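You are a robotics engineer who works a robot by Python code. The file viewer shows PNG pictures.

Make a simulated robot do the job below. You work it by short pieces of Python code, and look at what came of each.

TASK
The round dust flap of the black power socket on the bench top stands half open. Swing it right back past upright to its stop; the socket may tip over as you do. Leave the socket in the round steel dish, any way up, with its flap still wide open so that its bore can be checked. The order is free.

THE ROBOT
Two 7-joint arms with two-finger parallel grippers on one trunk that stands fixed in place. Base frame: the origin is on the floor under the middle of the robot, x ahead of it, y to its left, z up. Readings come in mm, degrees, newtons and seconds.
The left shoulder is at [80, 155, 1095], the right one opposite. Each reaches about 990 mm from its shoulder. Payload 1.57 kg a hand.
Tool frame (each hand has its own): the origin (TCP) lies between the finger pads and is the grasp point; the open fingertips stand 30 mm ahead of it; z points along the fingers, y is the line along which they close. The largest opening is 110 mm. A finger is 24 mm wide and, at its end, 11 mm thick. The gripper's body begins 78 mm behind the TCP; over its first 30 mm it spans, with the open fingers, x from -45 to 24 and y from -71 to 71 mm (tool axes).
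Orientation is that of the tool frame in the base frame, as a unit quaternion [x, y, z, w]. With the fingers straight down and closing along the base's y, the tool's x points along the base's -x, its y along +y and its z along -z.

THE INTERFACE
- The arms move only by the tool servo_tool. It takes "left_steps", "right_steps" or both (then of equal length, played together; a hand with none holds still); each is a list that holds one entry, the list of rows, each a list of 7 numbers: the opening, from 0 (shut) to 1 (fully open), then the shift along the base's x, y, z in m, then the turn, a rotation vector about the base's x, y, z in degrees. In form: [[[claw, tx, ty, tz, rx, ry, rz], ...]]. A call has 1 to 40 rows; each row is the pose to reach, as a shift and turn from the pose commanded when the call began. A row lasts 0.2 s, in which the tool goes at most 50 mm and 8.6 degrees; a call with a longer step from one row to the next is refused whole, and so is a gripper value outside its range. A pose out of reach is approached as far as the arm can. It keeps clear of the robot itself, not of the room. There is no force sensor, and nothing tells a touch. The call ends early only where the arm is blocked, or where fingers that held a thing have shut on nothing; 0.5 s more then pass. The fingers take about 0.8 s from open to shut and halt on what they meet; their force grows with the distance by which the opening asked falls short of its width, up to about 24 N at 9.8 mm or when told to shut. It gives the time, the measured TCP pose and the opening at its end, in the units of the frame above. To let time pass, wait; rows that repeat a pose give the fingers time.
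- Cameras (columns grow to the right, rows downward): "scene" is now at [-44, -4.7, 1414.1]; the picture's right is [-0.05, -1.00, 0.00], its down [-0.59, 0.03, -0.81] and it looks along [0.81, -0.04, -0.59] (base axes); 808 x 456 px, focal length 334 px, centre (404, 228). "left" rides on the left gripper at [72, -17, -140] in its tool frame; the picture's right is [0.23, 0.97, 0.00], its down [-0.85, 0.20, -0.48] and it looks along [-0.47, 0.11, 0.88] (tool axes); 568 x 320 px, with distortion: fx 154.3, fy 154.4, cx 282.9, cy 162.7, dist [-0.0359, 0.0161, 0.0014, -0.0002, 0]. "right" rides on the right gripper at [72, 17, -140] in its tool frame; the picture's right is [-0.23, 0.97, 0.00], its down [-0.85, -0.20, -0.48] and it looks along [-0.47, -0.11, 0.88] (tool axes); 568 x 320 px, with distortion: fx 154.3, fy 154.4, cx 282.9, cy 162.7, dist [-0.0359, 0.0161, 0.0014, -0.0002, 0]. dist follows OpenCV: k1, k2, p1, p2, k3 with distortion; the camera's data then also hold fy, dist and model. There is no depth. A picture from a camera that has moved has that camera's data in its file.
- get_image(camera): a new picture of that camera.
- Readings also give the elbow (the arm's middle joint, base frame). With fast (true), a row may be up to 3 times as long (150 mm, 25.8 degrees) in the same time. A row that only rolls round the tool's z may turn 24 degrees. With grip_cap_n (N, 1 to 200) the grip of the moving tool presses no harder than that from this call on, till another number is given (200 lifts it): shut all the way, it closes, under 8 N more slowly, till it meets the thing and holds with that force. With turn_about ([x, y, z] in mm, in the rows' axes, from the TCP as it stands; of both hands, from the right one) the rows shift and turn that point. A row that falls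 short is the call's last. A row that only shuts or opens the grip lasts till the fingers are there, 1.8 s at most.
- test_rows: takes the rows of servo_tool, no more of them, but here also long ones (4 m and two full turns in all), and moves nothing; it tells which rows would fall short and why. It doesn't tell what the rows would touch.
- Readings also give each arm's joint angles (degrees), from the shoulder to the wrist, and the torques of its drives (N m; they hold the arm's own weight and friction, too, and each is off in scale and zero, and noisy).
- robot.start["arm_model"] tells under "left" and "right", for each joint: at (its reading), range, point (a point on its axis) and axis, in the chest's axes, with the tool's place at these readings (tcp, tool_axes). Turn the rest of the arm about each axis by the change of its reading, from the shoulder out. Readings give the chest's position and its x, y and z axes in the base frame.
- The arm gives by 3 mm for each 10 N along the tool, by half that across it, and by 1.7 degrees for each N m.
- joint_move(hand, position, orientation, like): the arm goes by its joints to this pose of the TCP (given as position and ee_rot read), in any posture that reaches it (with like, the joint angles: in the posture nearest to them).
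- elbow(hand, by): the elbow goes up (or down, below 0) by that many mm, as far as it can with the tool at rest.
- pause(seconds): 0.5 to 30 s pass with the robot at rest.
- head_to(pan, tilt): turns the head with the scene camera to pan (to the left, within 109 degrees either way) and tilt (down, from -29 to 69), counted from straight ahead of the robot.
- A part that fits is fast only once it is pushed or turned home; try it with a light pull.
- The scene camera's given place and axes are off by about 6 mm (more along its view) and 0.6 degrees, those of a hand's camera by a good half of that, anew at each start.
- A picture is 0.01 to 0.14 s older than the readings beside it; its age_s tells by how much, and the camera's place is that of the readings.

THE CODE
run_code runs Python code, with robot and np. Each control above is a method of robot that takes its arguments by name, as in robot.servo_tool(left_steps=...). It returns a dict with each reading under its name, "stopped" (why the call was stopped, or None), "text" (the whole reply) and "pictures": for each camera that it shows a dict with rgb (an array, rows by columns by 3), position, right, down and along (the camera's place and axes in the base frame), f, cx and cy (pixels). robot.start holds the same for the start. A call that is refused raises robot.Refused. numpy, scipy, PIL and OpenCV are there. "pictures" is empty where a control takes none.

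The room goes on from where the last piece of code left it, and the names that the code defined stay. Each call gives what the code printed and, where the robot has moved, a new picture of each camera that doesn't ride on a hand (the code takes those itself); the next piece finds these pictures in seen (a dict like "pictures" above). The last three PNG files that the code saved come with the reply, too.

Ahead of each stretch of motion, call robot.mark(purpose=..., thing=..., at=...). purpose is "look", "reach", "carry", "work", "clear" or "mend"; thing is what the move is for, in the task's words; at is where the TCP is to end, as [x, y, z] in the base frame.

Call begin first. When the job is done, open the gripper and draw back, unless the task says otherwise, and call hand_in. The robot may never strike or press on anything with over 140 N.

Request:
begin()

```text
The code runs in /workdir/runs/start0.
time_s: 0.0
left_position: [475.4, 191.2, 1120.6]
left_ee_rot: [0.0, 1.0, 0.0, -0.001]
left_opening: 109.6
left_joint angles: [-1.8, 3.5, -0.7, 112.3, -10.1, 64.5, 5.4]
left_joint torques: [-3.23, -11.89, 0.74, -7.23, 0.06, -0.08, -0.11]
left_elbow: [141.5, 216.5, 1477.7]
right_position: [556.9, -201.5, 1157.6]
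right_ee_rot: [-0.001, 1.0, 0.001, -0.001]
right_opening: 110.1
right_joint angles: [-5.0, 13.5, -5.7, 93.2, -8.2, 73.4, 1.8]
right_joint torques: [-3.43, -15.1, 1.86, -7.94, 0.02, 0.02, 0.06]
right_elbow: [209.2, -206.1, 1463.2]
chest position: [84.0, 0.8, 1095.0]
chest axes: [[1.0, 0.0, -0.0027], [0.0, 1.0, 0.0], [0.0027, 0.0, 1.0]]
head pan, tilt: [-2.9, 35.9]
at 0 s; pictures: scene
```

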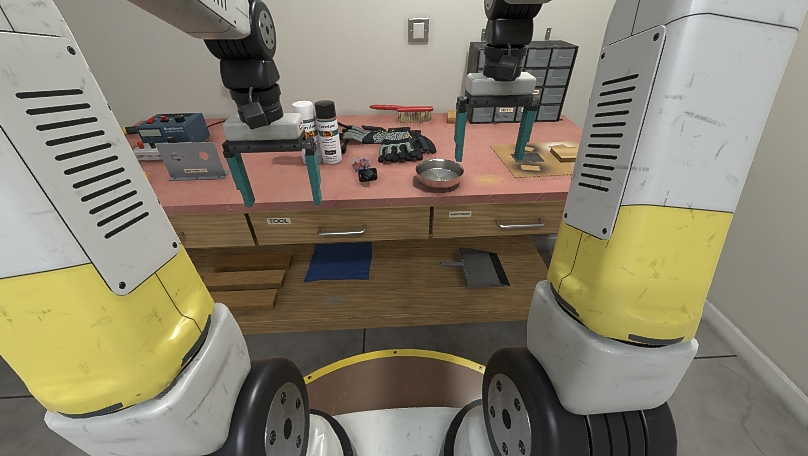

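```python
from PIL import Image
import cv2, json
print(robot.start.keys())
print(robot.start['text'])
print(robot.start['arm_model'])
P={}
for c in ['scene','left','right']:
    r=robot.get_image(camera=c)
    P[c]=r['pictures'][c]
    print({k:v for k,v in P[c].items() if k!='rgb'})
def crop(p,x0,y0,x1,y1,s,name):
    im=Image.fromarray(p['rgb'][y0:y1,x0:x1].astype(np.uint8)).resize(((x1-x0)*s,(y1-y0)*s),Image.BICUBIC); im.save(name)
crop(P['scene'],330,130,480,210,8,'a.png')
crop(P['left'],0,0,568,320,2,'b.png')
crop(P['right'],0,0,568,320,2,'c.png')
```

```text
dict_keys(['stopped', 'text', 'time_s', 'left_position', 'left_ee_rot', 'left_opening', 'left_joint angles', 'left_joint torques', 'left_elbow', 'right_position', 'right_ee_rot', 'right_opening', 'right_joint angles', 'right_joint torques', 'right_elbow', 'chest position', 'chest axes', 'head pan, tilt', 'pictures', 'arm_model'])
time_s: 0.0
left_position: [475.4, 191.2, 1120.6]
left_ee_rot: [0.0, 1.0, 0.0, -0.001]
left_opening: 109.6
left_joint angles: [-1.8, 3.5, -0.7, 112.3, -10.1, 64.5, 5.4]
left_joint torques: [-3.23, -11.89, 0.74, -7.23, 0.06, -0.08, -0.11]
left_elbow: [141.5, 216.5, 1477.7]
right_position: [556.9, -201.5, 1157.6]
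right_ee_rot: [-0.001, 1.0, 0.001, -0.001]
right_opening: 110.1
right_joint angles: [-5.0, 13.5, -5.7, 93.2, -8.2, 73.4, 1.8]
right_joint torques: [-3.43, -15.1, 1.86, -7.94, 0.02, 0.02, 0.06]
right_elbow: [209.2, -206.1, 1463.2]
chest position: [84.0, 0.8, 1095.0]
chest axes: [[1.0, 0.0, -0.0027], [0.0, 1.0, 0.0], [0.0027, 0.0, 1.0]]
head pan, tilt: [-2.9, 35.9]
{'left': {'at': [-1.79, 3.55, -0.75, 112.33, -10.11, 64.54, 5.43], 'range': [[-129.0, 129.0], [-84.0, 118.0], [-147.0, 147.0], [2.0, 147.0], [-164.0, 164.0], [-115.0, 115.0], [-172.0, 172.0]], 'point': [[-2.6, 131.1, -147.7], [-3.0, 155.0, 0.3], [4.0, 173.5, 116.3], [58.7, 215.5, 384.8], [175.6, 211.2, 371.8], [388.7, 191.0, 271.0], [389.0, 191.0, 201.0]], 'axis': [[-0.0027, 0.1593, 0.9872], [0.0317, 0.9867, -0.1591], [-0.0592, -0.1571, -0.9858], [0.0187, 0.9872, -0.1584], [-0.9007, 0.0854, 0.4259], [0.0946, 0.9955, 0.0004], [-0.0045, 0.0, 1.0]], 'slides': [False, False, False, False, False, False, False], 'tcp': [389.7, 191.0, 28.0], 'tool_axes': [[-1.0, 0.0, -0.0045], [0.0, 1.0, 0.0], [0.0045, 0.0, -1.0]]}, 'right': {'at': [-5.02, 13.53, -5.72, 93.16, -8.17, 73.36, 1.8], 'range': [[-129.0, 129.0], [-84.0, 118.0], [-147.0, 147.0], [2.0, 147.0], [-164.0, 164.0], [-115.0, 115.0], [-172.0, 172.0]], 'point': [[-2.6, -131.1, -147.7], [-3.0, -155.0, 0.3], [24.1, -170.8, 113.7], [124.8, -206.9, 369.5], [242.5, -208.7, 374.7], [469.3, -201.6, 307.9], [469.6, -201.6, 237.9]], 'axis': [[0.0027, 0.1593, -0.9872], [-0.088, 0.9834, 0.1585], [0.2304, -0.1347, 0.9637], [0.009, 0.9906, 0.1363], [0.9589, 0.0301, -0.2821], [-0.0314, 0.9995, 0.0], [0.0045, 0.0001, -1.0]], 'slides': [False, False, False, False, False, False, False], 'tcp': [470.4, -201.6, 64.9], 'tool_axes': [[-1.0, 0.0, -0.0045], [0.0, 1.0, 0.0001], [0.0045, 0.0001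, -1.0]]}}
{'position': array([ -44. ,   -4.7, 1414.1]), 'right': array([-5.080e-02, -9.987e-01,  1.000e-04]), 'down': array([-0.5877,  0.0298, -0.8085]), 'along': array([ 0.8075, -0.0412, -0.5884]), 'f': 334.2, 'cx': 404.0, 'cy': 228.0, 'age_s': 0.031}
{'position': array([ 403.9,  173.7, 1260.5]), 'right': array([-0.228 ,  0.9736,  0.0014]), 'down': array([0.8555, 0.1996, 0.4778]), 'along': array([ 0.4648,  0.1101, -0.8785]), 'f': 154.3, 'cx': 282.9, 'cy': 162.7, 'fy': 154.4, 'dist': array([-0.0359,  0.0161,  0.0014, -0.0002,  0.    ]), 'model': 'radial', 'age_s': 0.042}
{'position': array([ 485.1, -184.1, 1297.8]), 'right': array([2.264e-01, 9.740e-01, 9.000e-04]), 'down': array([ 0.856 , -0.1995,  0.4769]), 'along': array([ 0.4647, -0.1072, -0.879 ]), 'f': 154.3, 'cx': 282.9, 'cy': 162.7, 'fy': 154.4, 'dist': array([-0.0359,  0.0161,  0.0014, -0.0002,  0.    ]), 'model': 'radial', 'age_s': 0.048}
at 0 s; pictures: a.png, b.png, c.png
```

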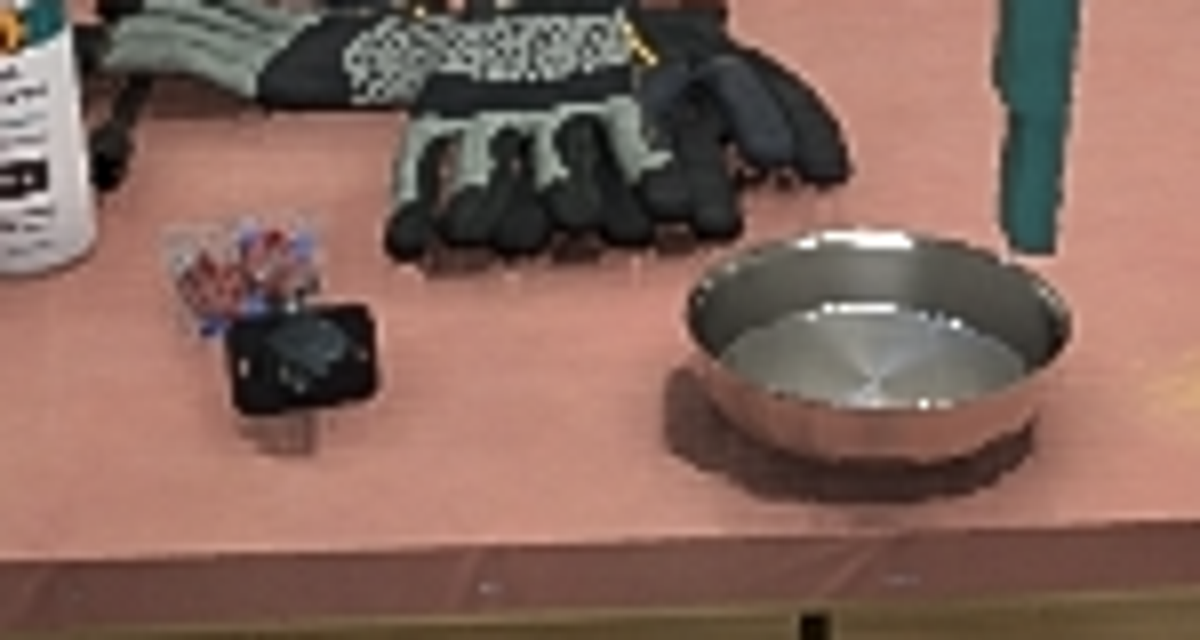

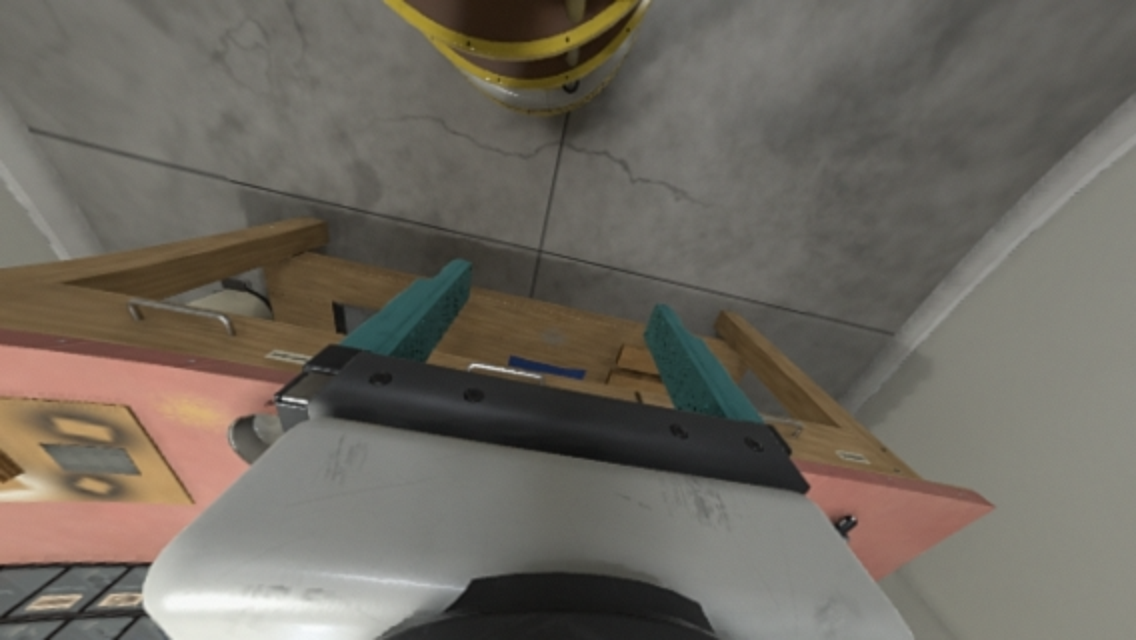

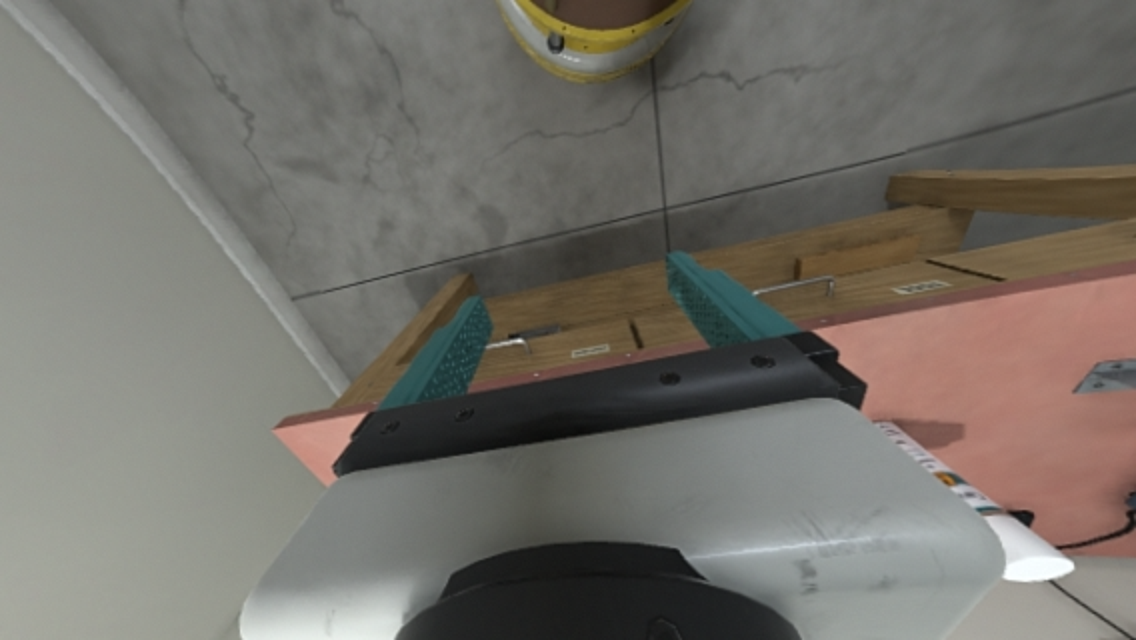

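```python
from scipy.spatial.transform import Rotation as Rot
def grab(c,n=1):
    ims=[]
    for i in range(n):
        p=robot.get_image(camera=c)['pictures'][c]; ims.append(p['rgb'].astype(float))
    p=dict(p); p['rgb']=np.mean(ims,0); return p
def ray(p,u,v):
    if 'dist' in p:
        K=np.array([[p['f'],0,p['cx']],[0,p['fy'],p['cy']],[0,0,1]])
        x,y=cv2.undistortPointsIter(np.array([[[u,v]]],float),K,np.array(p['dist']),None,None,(3,100,1e-9))[0,0]
    else: x,y=(u-p['cx'])/p['f'],(v-p['cy'])/p['f']
    d=np.array(p['along'])+x*np.array(p['right'])+y*np.array(p['down'])
    return np.array(p['position']),d/np.linalg.norm(d)
def proj(p,X):
    X=np.atleast_2d(X)-np.array(p['position'])
    z=X@p['along']; x=X@p['right']/z; y=X@p['down']/z
    if 'dist' in p:
        k1,k2,p1,p2,k3=p['dist']; r2=x*x+y*y; f=1+k1*r2+k2*r2*r2
        x,y=x*f+2*p1*x*y+p2*(r2+2*x*x), y*f+p1*(r2+2*y*y)+2*p2*x*y
    return np.stack([p['cx']+p['f']*x,p['cy']+p.get('fy',p['f'])*y],1)
def onz(p,u,v,z):
    o,d=ray(p,u,v); return o+d*(z-o[2])/d[2]
def tri(obs):
    A=np.zeros((3,3));b=np.zeros(3);R=[]
    for p,u,v in obs:
        o,d=ray(p,u,v);M=np.eye(3)-np.outer(d,d);A+=M;b+=M@o;R.append((M,o))
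    X=np.linalg.solve(A,b); return X,[round(float(np.linalg.norm(M@(X-o))),1) for M,o in R]
def crop(p,x0,y0,x1,y1,s,name,g=1.0):
    a=np.clip(255*(p['rgb'][y0:y1,x0:x1]/255.)**g,0,255)
    im=Image.fromarray(a.astype(np.uint8)).resize(((x1-x0)*s,(y1-y0)*s),Image.BICUBIC); im.save(name)
np.set_printoptions(precision=1,suppress=True)
S0=grab('scene',8);L0=grab('left',4);R0=grab('right',4)
crop(S0,345,150,390,195,22,'a.png',0.55)
crop(S0,400,120,600,240,6,'b.png')
crop(L0,0,130,200,290,6,'c.png')
```

```text
at 0 s; pictures: a.png, b.png, c.png
```

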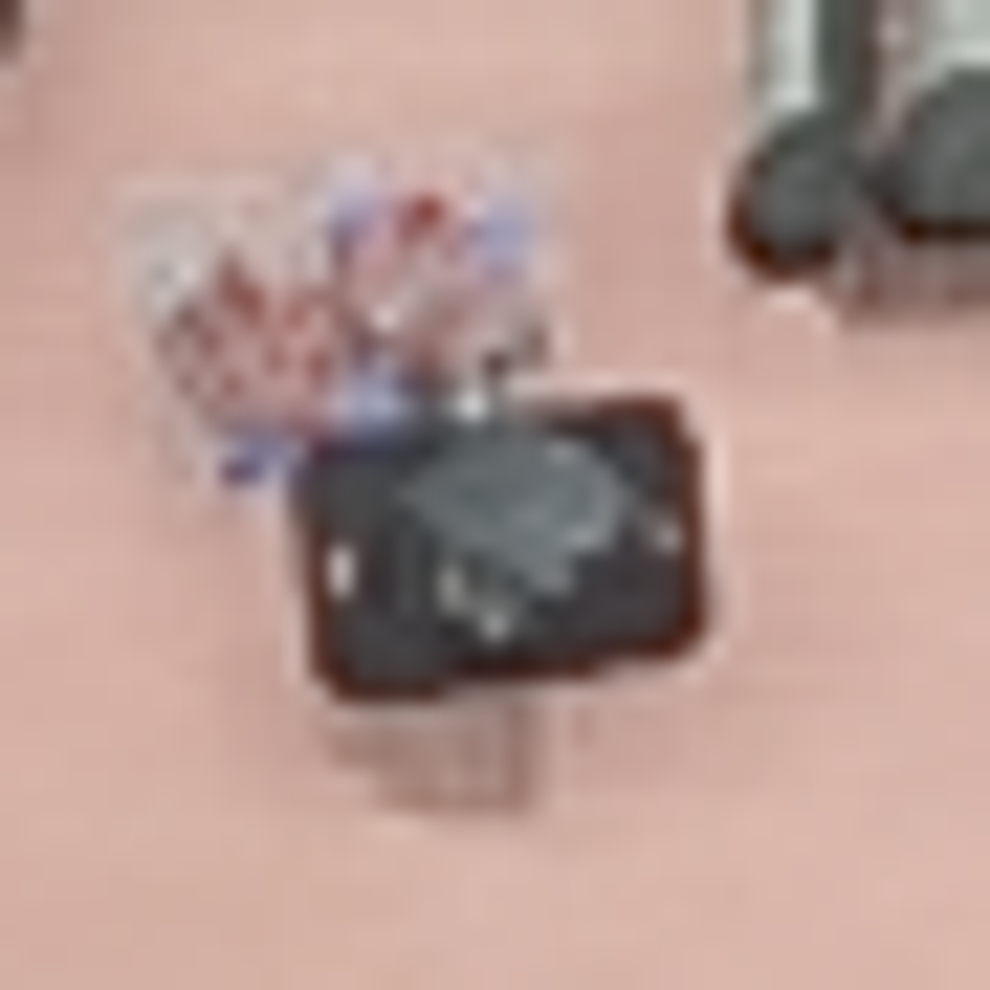

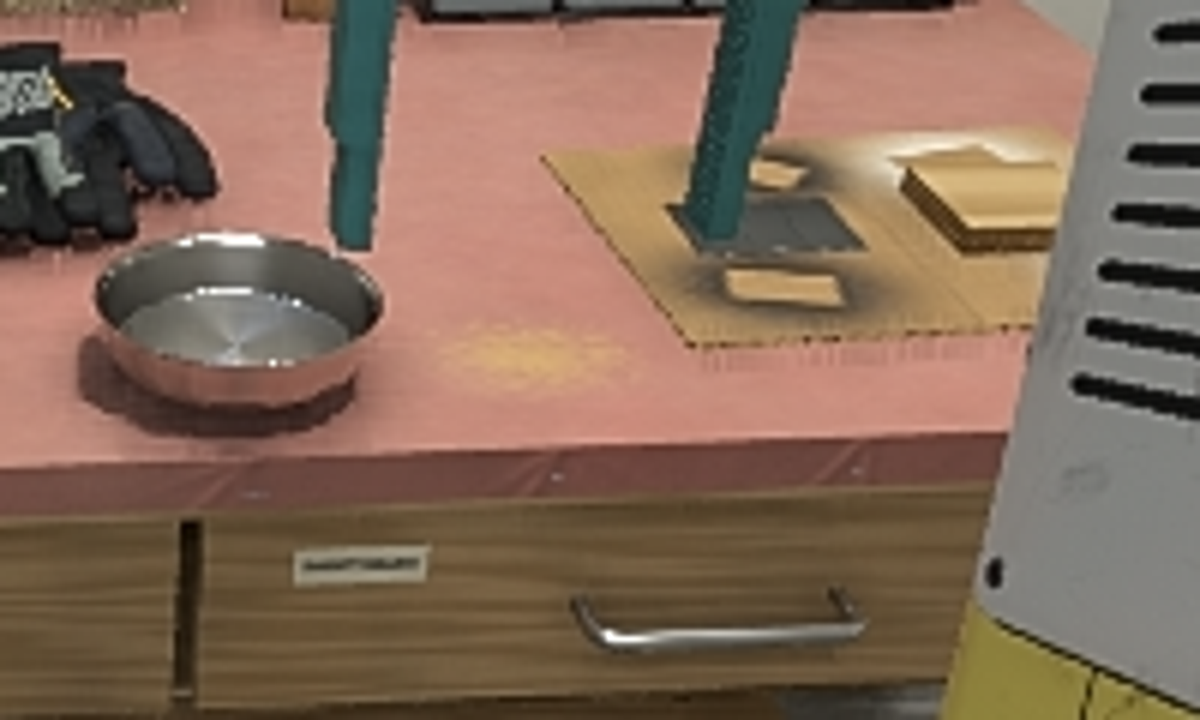

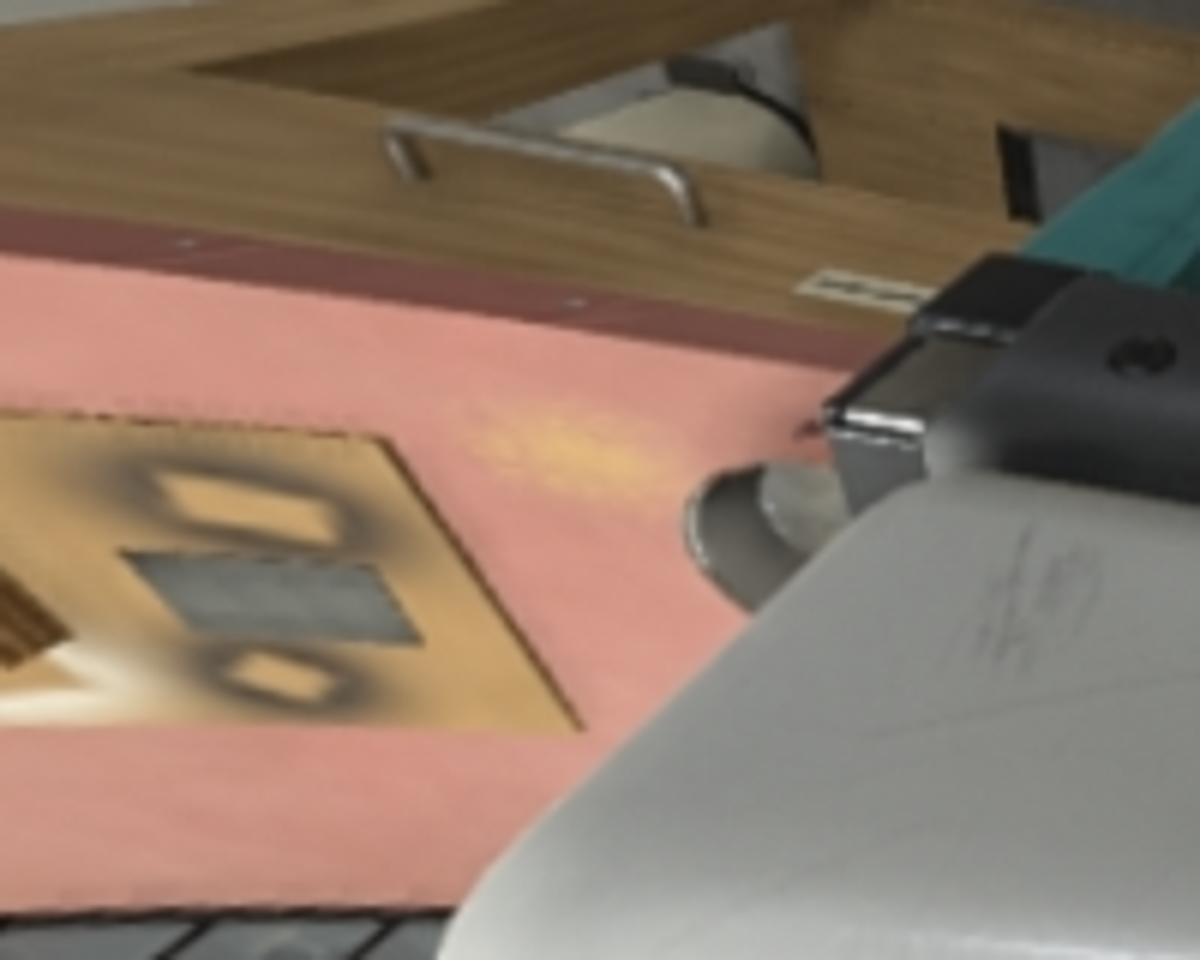

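```python
def s_(X,Y): return (S0,400+X/6,120+Y/6)
def l_(X,Y): return (L0,X/6-.5,130+Y/6-.5)
for a,b in [((690,346),(380,438)),((541,156),(580,730)),((866,248),(122,551)),((556,476),(574,302)),((857,470),(186,243)),((530,358),(578,452))]:
    print(tri([s_(*a),l_(*b)]))
```

```text
(array([ 874.2, -398. ,  917.3]), [8.7, 8.7])
(array([1119.7, -383.7,  920.5]), [9.4, 9.4])
(array([ 976. , -531.4,  921.2]), [9.9, 9.9])
(array([ 780.3, -304.6,  899.4]), [7.3, 7.3])
(array([ 783.6, -456.7,  894.9]), [8.4, 8.4])
(array([ 864.5, -310.7,  918.3]), [8.2, 8.2])
at 0 s; pictures: none, as the robot has not moved
```

```python
for z in (900,915):
    print(z)
    for n,u,v,dz in [('sock shadow',366,185,0),('flange c',368,175,25),('fl1',358.5,171,25),('fl2',376,168.3,25),('fl3',377,179.5,25),('fl4',360,181.7,25),('dish L',415.8,170,35),('dish R',464,170.5,35),('dish base',440,178,0),('box',361,168,0),('can',333,162,0),('glove',381,162,0),('edge',368,198.5,0),('edge',440,196.8,0),('bracket',226,179,0)]:
        print(n,onz(S0,u,v,z+dz))
crop(S0,280,90,480,210,6,'a.png',0.8)
crop(R0,380,110,568,320,5,'b.png')
```

```text
900
sock shadow [899.4  68.  900. ]
flange c [919.1  60.8 925. ]
fl1 [949.   92.7 925. ]
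fl2 [965.9  36.2 925. ]
fl3 [887.2  31.8 925. ]
fl4 [875.5  83.8 925. ]
dish L [926.5 -92.  935. ]
dish R [ 915.2 -245.3  935. ]
dish base [ 934.8 -173.2  900. ]
box [1022.5   90.3  900. ]
can [1076.3  193.2  900. ]
glove [1067.6   21.3  900. ]
edge [815.9  58.7 900. ]
edge [ 814.9 -156.6  900. ]
bracket [963.3 527.4 900. ]
915
sock shadow [871.9  65.9 915. ]
flange c [889.6  58.8 940. ]
fl1 [918.5  89.7 940. ]
fl2 [934.9  35.  940. ]
fl3 [858.6  30.7 940. ]
fl4 [847.3  81.  940. ]
dish L [896.1 -89.3 950. ]
dish R [ 885.2 -237.8  950. ]
dish base [ 906.3 -168.3  915. ]
box [991.4  87.6 915. ]
can [1043.7  187.5  915. ]
glove [1035.2   20.5  915. ]
edge [790.8  56.8 915. ]
edge [ 789.8 -152.2  915. ]
bracket [933.9 511.9 915. ]
at 0 s; pictures: a.png, b.png
```

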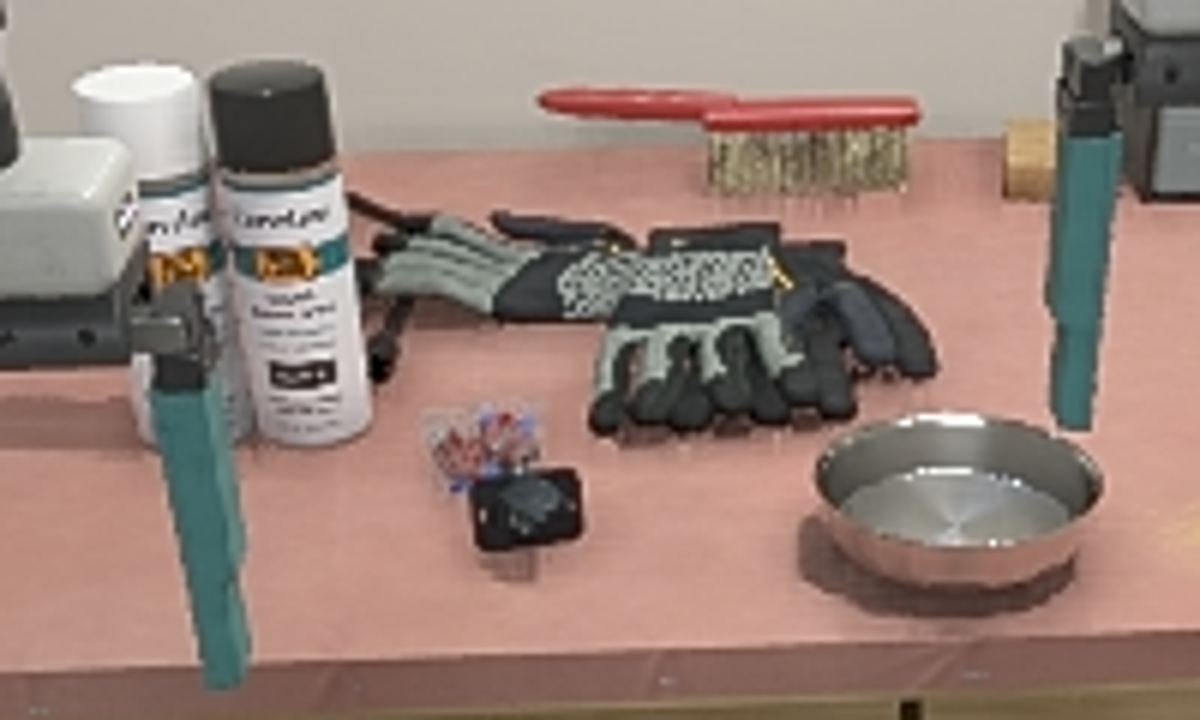

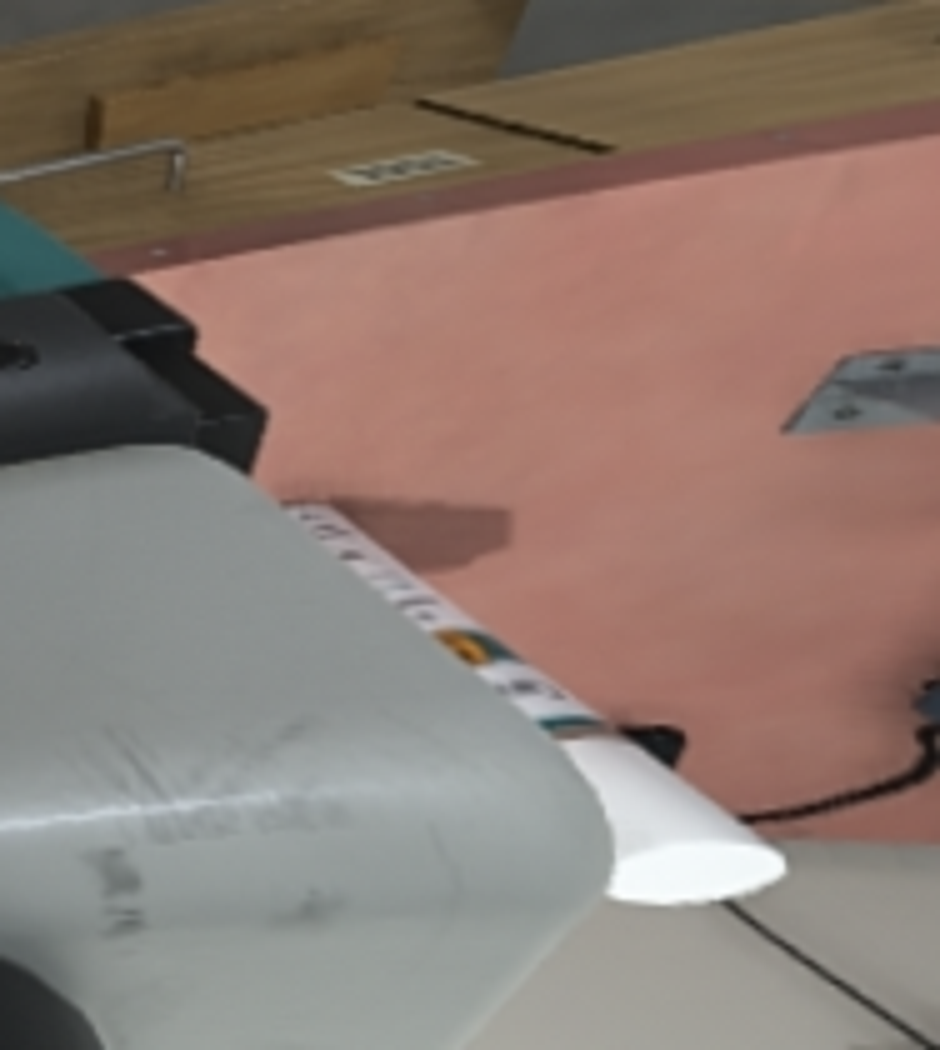

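```python
def ori(yaw,pitch,roll=0):
    y,p=np.radians([yaw,pitch])
    z=np.array([np.cos(p)*np.cos(y),np.cos(p)*np.sin(y),-np.sin(p)])
    yy=np.array([-np.sin(y),np.cos(y),0]); x=np.cross(yy,z)
    return Rot.from_matrix(np.stack([x,yy,z],1))*Rot.from_euler('z',roll,degrees=True)
CMD={h:[np.array(robot.start[h+'_position'],float),Rot.from_quat(robot.start[h+'_ee_rot']),1.0] for h in ('left','right')}
LAST=robot.start
def plan(h,wps,vmax=35,wmax=6.5,n=None):
    # wps: list of (pos,rot,open); eased path through them
    pts=[tuple(CMD[h])]+[(np.array(p,float),r,o) for p,r,o in wps]
    L=[max(np.linalg.norm(b[0]-a[0])/vmax,np.degrees((b[1]*a[1].inv()).magnitude())/wmax,abs(b[2]-a[2])/0.25,1e-3) for a,b in zip(pts,pts[1:])]
    T=np.r_[0,np.cumsum(L)]
    if n is None: n=max(2,int(np.ceil(T[-1]*1.25)))
    a=0.2; out=[]
    for i in range(1,n+1):
        t=i/n
        s=(t*t/(2*a) if t<a else (t-a/2 if t<1-a else 1-a-(1-t)**2/(2*a)))/(1-a)*T[-1]
        k=min(np.searchsorted(T,s,side='right')-1,len(L)-1); f=min(1,(s-T[k])/L[k]); A,B=pts[k],pts[k+1]
        out.append((A[0]+f*(B[0]-A[0]),Rot.from_rotvec(f*(B[1]*A[1].inv()).as_rotvec())*A[1],A[2]+f*(B[2]-A[2])))
    return out
def rows(h,poses):
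    p0,r0,_=CMD[h]
    return [[[float(np.clip(o,0,1))]+[float(v) for v in (p-p0)/1000]+[float(v) for v in (r*r0.inv()).as_rotvec(degrees=True)] for p,r,o in poses]]
def test(**k):
    r=robot.test_rows(**{h+'_steps':rows(h,v) for h,v in k.items()}); print(r['text'])
def go(cap=None,**k):
    global LAST
    kw={h+'_steps':rows(h,v) for h,v in k.items()}
    if cap: kw['grip_cap_n']=cap
    r=robot.servo_tool(**kw); LAST=r
    for h,v in k.items():
        CMD[h]=list(v[-1])
        print(h,'cmd',CMD[h][0],'meas',r[h+'_position'],'rot err',(Rot.from_quat(r[h+'_ee_rot'])*CMD[h][1].inv()).as_rotvec(degrees=True),'open',r[h+'_opening'],'\n q',r[h+'_joint angles'],'tq',r[h+'_joint torques'],'elbow',r[h+'_elbow'])
    print('stopped',r['stopped'],'t',r['time_s'])
    if r['stopped']: print(r['text'])
    return r
Rr=ori(13,50)
pr=np.array([890,60,935])-115*Rr.apply([0,0,1]); print(pr)
pl=plan('right',[(pr,Rr,0.8)]); print(len(pl)); test(right=pl)
test(right=plan('right',[(pr,Rr,0.8),([890,60,945],Rr,0.8)]))
```

```text
[ 818.    43.4 1023.1]
14
every row is in reach
every row is in reach
at 0 s; pictures: scene
```

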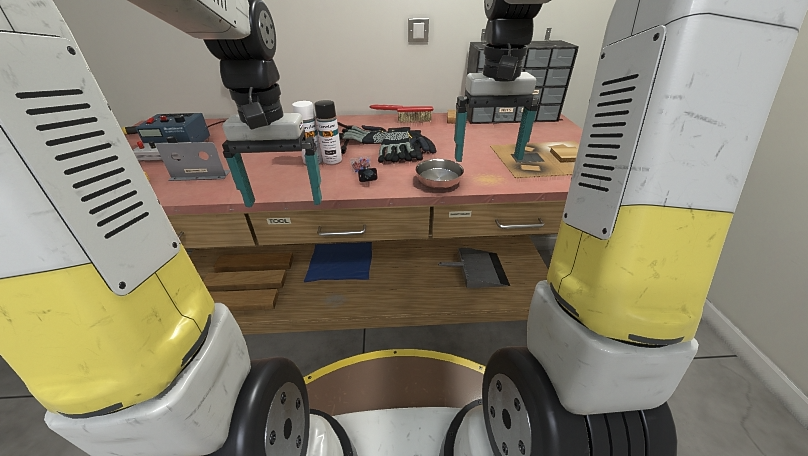

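```python
robot.mark(purpose='reach',thing='black power socket',at=[890,60,945])
go(right=plan('right',[([825,-10,1015],ori(15,50),0.85)]))
R1=grab('right',4)
crop(R1,0,0,568,320,2,'a.png')
u,v=proj(R1,[890,60,935])[0].astype(int); print(u,v,R1['position'])
crop(R1,u-45,v-40,u+45,v+40,12,'b.png',0.6)
```

```text
right cmd [ 825.  -10. 1015.] meas [823.3, -9.3, 1013.3] rot err [-0.1  0.  -0.2] open 94.9 
 q [-13.2, 43.0, -2.5, 82.8, -12.7, 16.2, 4.8] tq [-4.7, -24.64, 1.69, -7.78, -0.02, -0.77, 0.07] elbow [369.4, -132.6, 1364.1]
stopped None t 3.6
313 128 [ 679.4  -30.1 1074.8]
at 4 s; pictures: scene, a.png, b.png
```

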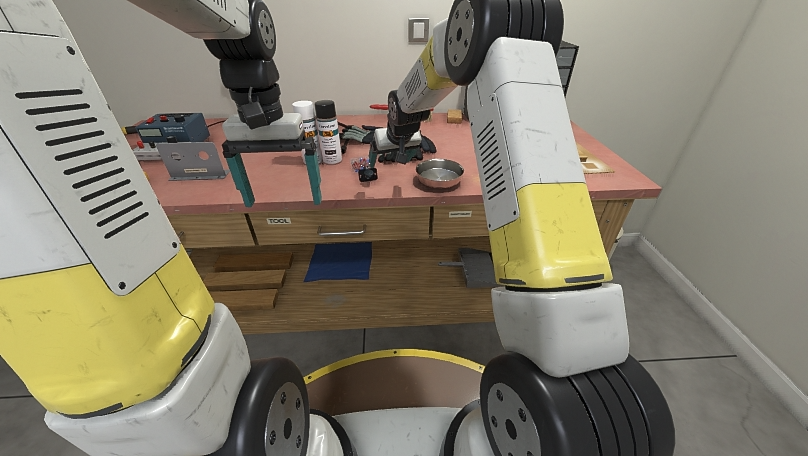

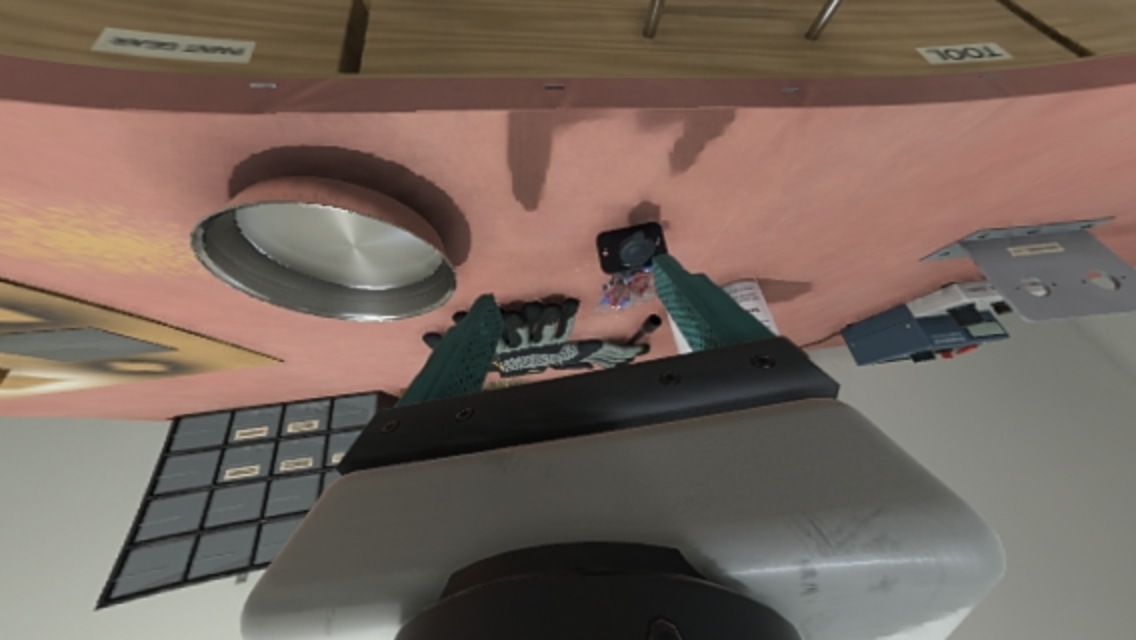

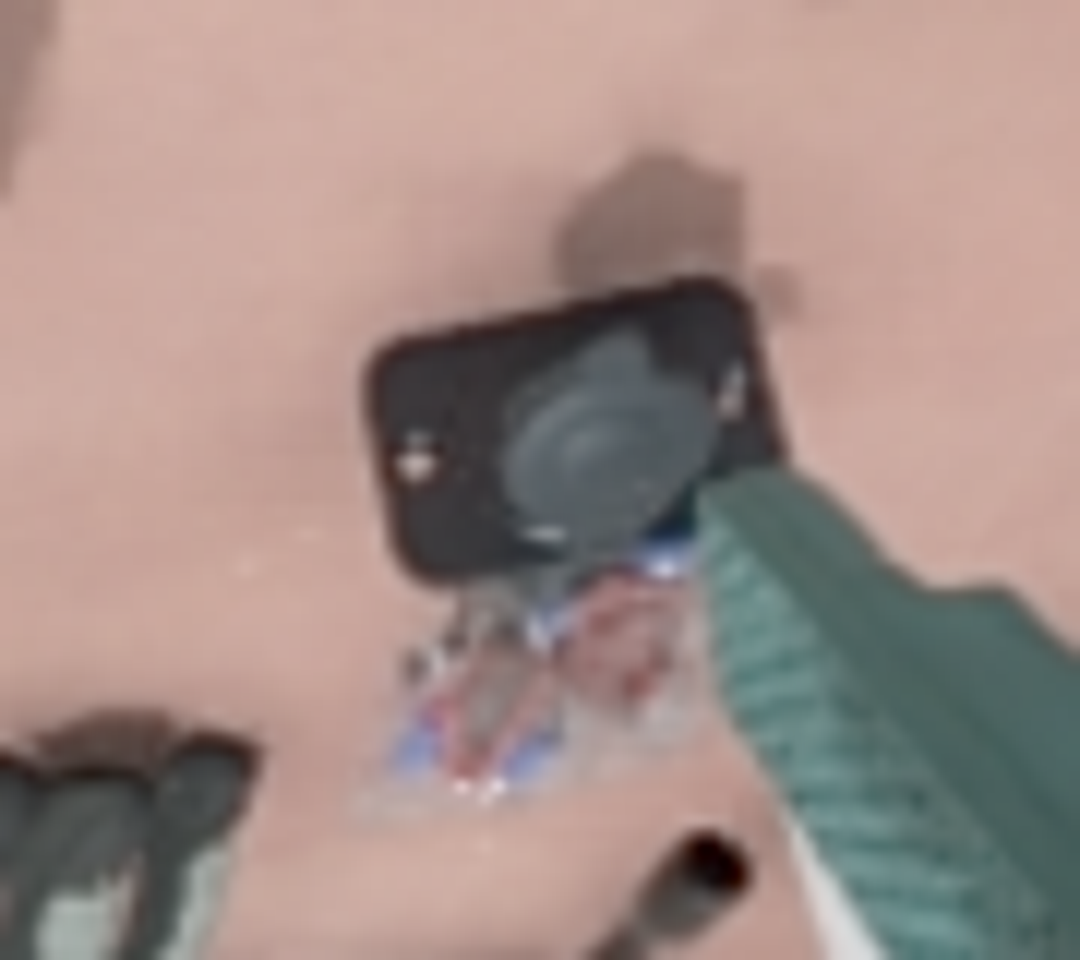

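```python
def view(p,X,span,name=None,N=900,g=0.6,marks=None,up=(0,0,1)):
    o=np.array(p['position']); a=np.array(X,float)-o; D=np.linalg.norm(a); a/=D
    r=np.cross(a,up); r/=np.linalg.norm(r); d=np.cross(a,r); f=N*D/span
    V=dict(position=o,along=a,right=r,down=d,f=f,cx=N/2,cy=N/2)
    uu,vv=np.meshgrid(np.arange(N),np.arange(N))
    W=o+a+((uu.ravel()-N/2)/f)[:,None]*r+((vv.ravel()-N/2)/f)[:,None]*d
    m=proj(p,W).reshape(N,N,2).astype(np.float32)
    if 'dist' not in p: m-=0.5
    im=cv2.remap(p['rgb'].astype(np.float32),m[...,0],m[...,1],cv2.INTER_CUBIC)
    im=(255*(np.clip(im,0,255)/255)**g).astype(np.uint8); V['rgb']=im.copy()
    if marks is not None:
        for M in marks:
            q=proj(V,M)
            if len(q)==1: cv2.circle(im,tuple(int(t) for t in q[0]),4,(255,255,0),1)
            else: cv2.polylines(im,[q.astype(np.int32)],False,(0,255,0),1)
    V['im']=im
    if name: Image.fromarray(im).save(name)
    return V
VR1=view(R1,[885,62,935],130,'a.png')
VS0=view(S0,[885,62,935],130,'b.png')
VR1w=view(R1,[885,-60,915],520,'c.png',g=0.9,N=1100)
```

```text
at 4 s; pictures: a.png, b.png, c.png
```

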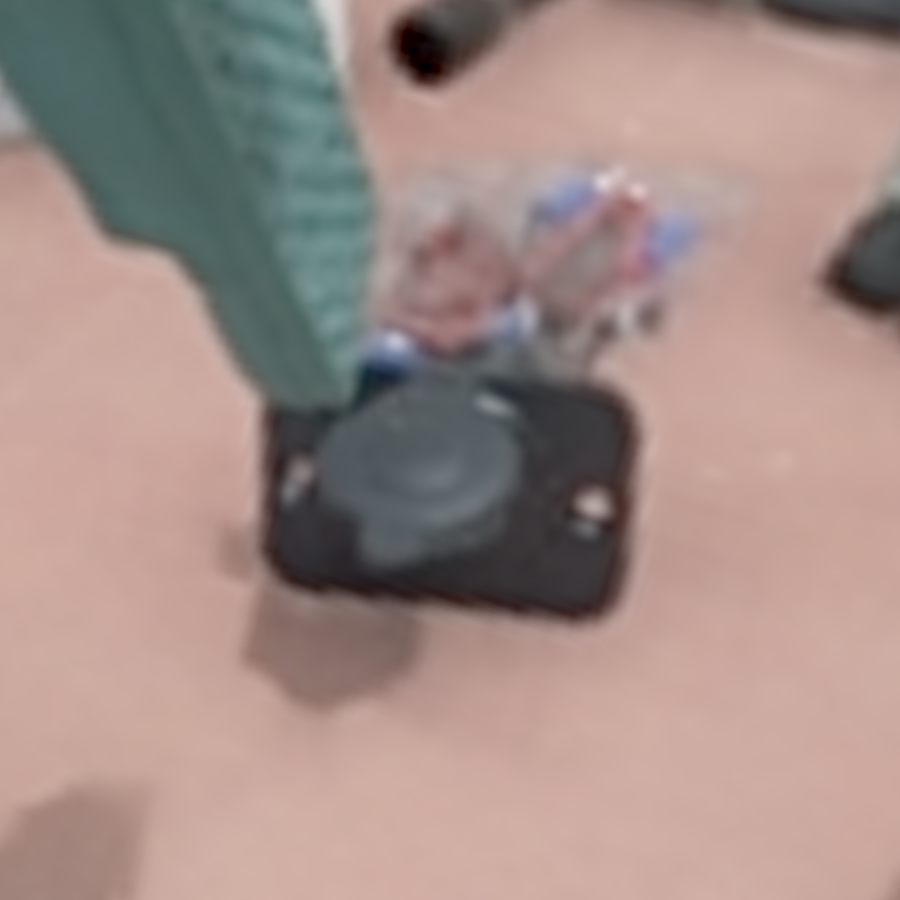

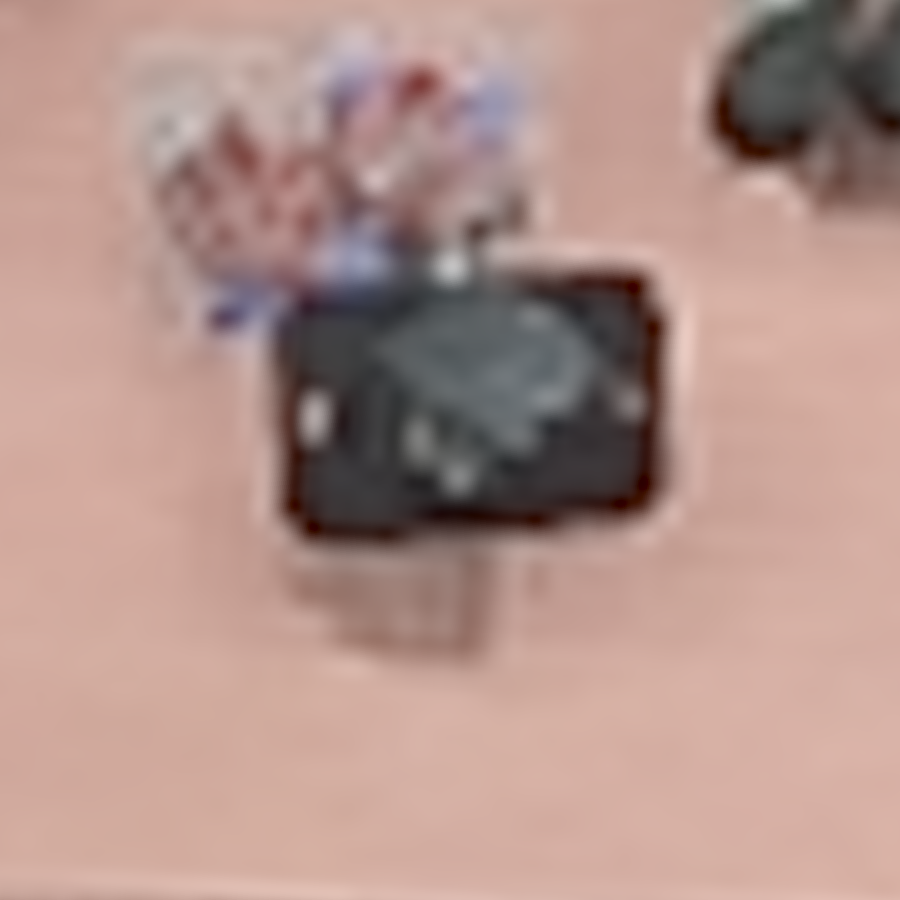

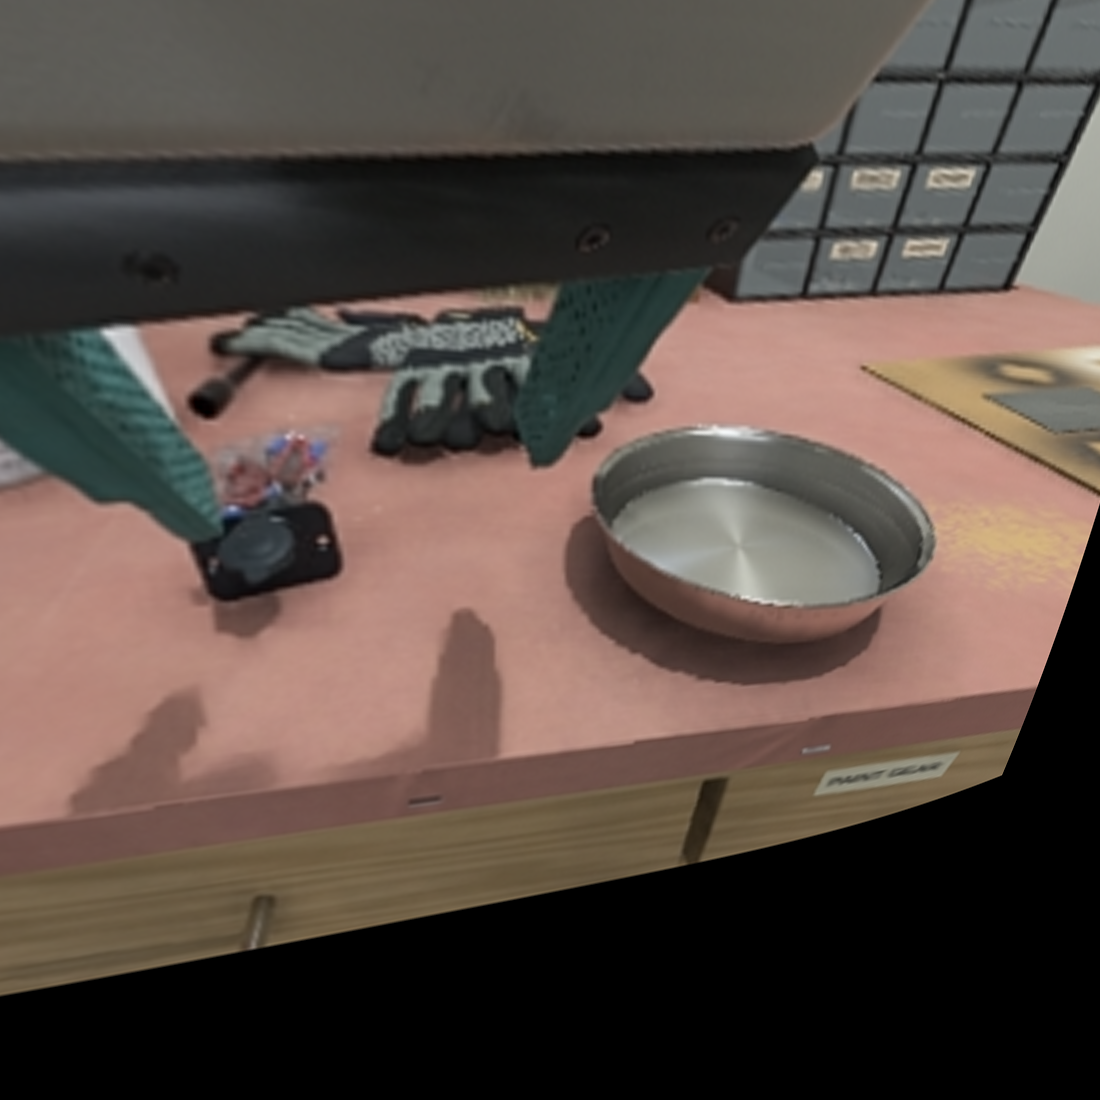

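```python
for a,b in [((296,478),(314,418)),((592,502),(630,402)),((385,560),(522,446))]:
    print(tri([(VR1,*a),(VS0,*b)]))
for z in (905,910,915,920):
    print(z,onz(VR1,310,588,z),onz(VR1,580,620,z),onz(VS0,330,541,z),onz(VS0,620,518,z), onz(VR1w,200,800,z),onz(VR1w,900,707,z),onz(VR1w,862,367,z+3))
for pit in (60,65,70,75):
    print(pit); test(right=plan('right',[([872,58,952],ori(12,pit),0.7)]))
```

```text
(array([866.4,  78. , 943.3]), [5.5, 5.5])
(array([861.3,  33.3, 952.2]), [3.6, 3.6])
(array([829.5,  46.3, 960.6]), [4.0, 4.0])
905 [882.8  85.  905. ] [892.3  43.5 905. ] [912.2  82.  905. ] [922.7  39.  905. ] [785.3  66.5 905. ] [ 785.8 -175.4  905. ] [1111.9 -365.5  908. ]
910 [876.8  81.6 910. ] [886.   41.4 910. ] [902.8  81.1 910. ] [913.2  38.6 910. ] [782.2  63.7 910. ] [ 782.7 -171.1  910. ] [1099.  -355.5  913. ]
915 [870.8  78.2 915. ] [879.8  39.2 915. ] [893.4  80.3 915. ] [903.7  38.2 915. ] [779.1  60.8 915. ] [ 779.5 -166.9  915. ] [1086.  -345.4  918. ]
920 [864.8  74.8 920. ] [873.5  37.  920. ] [884.   79.4 920. ] [894.2  37.7 920. ] [776.  58. 920.] [ 776.4 -162.6  920. ] [1073.  -335.3  923. ]
60
every row is in reach
65
every row is in reach
70
every row is in reach
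75
right hand would fall short: row 5 (row 5: the arm is stretched; short by 10.0 mm and 2.0 degrees; no clear posture reaches the last pose from here; it does with the tool turned by [24.0, -17.0, 6.0] degrees about the base axes)
at 4 s; pictures: scene
```

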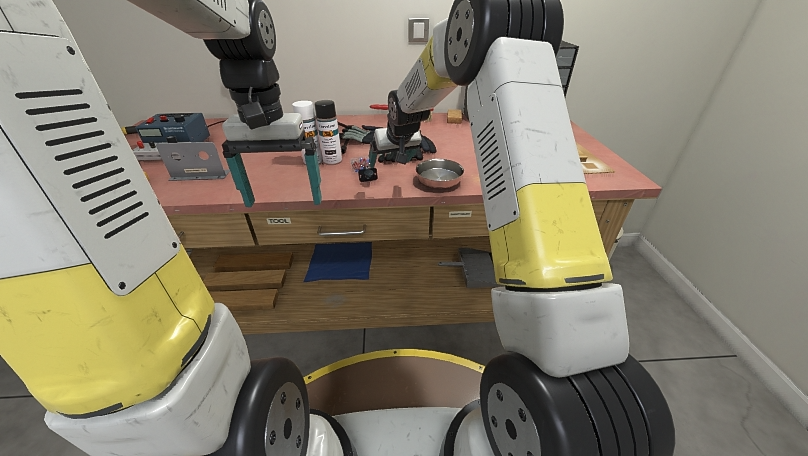

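```python
robot.mark(purpose='reach',thing='black power socket',at=[872,60,950])
go(right=plan('right',[([848,56,1000],ori(12,63),0.75)]))
R2=grab('right',4); print(R2['position'])
crop(R2,0,0,568,320,2,'a.png')
VR2=view(R2,[885,62,930],130,'b.png')
VR2w=view(R2,[885,-60,915],520,'c.png',g=0.9,N=1100)
```

```text
right cmd [ 848.   56. 1000.] meas [847.2, 57.6, 1001.5] rot err [ 0.   0.  -0.3] open 81.7 
 q [-19.2, 56.5, -3.9, 54.9, -10.6, 44.5, 10.0] tq [-4.62, -28.29, 1.37, -8.31, -0.06, -0.64, 0.0] elbow [408.2, -75.9, 1297.3]
stopped None t 4.7
[ 720.1   47.5 1093. ]
at 5 s; pictures: scene, a.png, b.png, c.png
```

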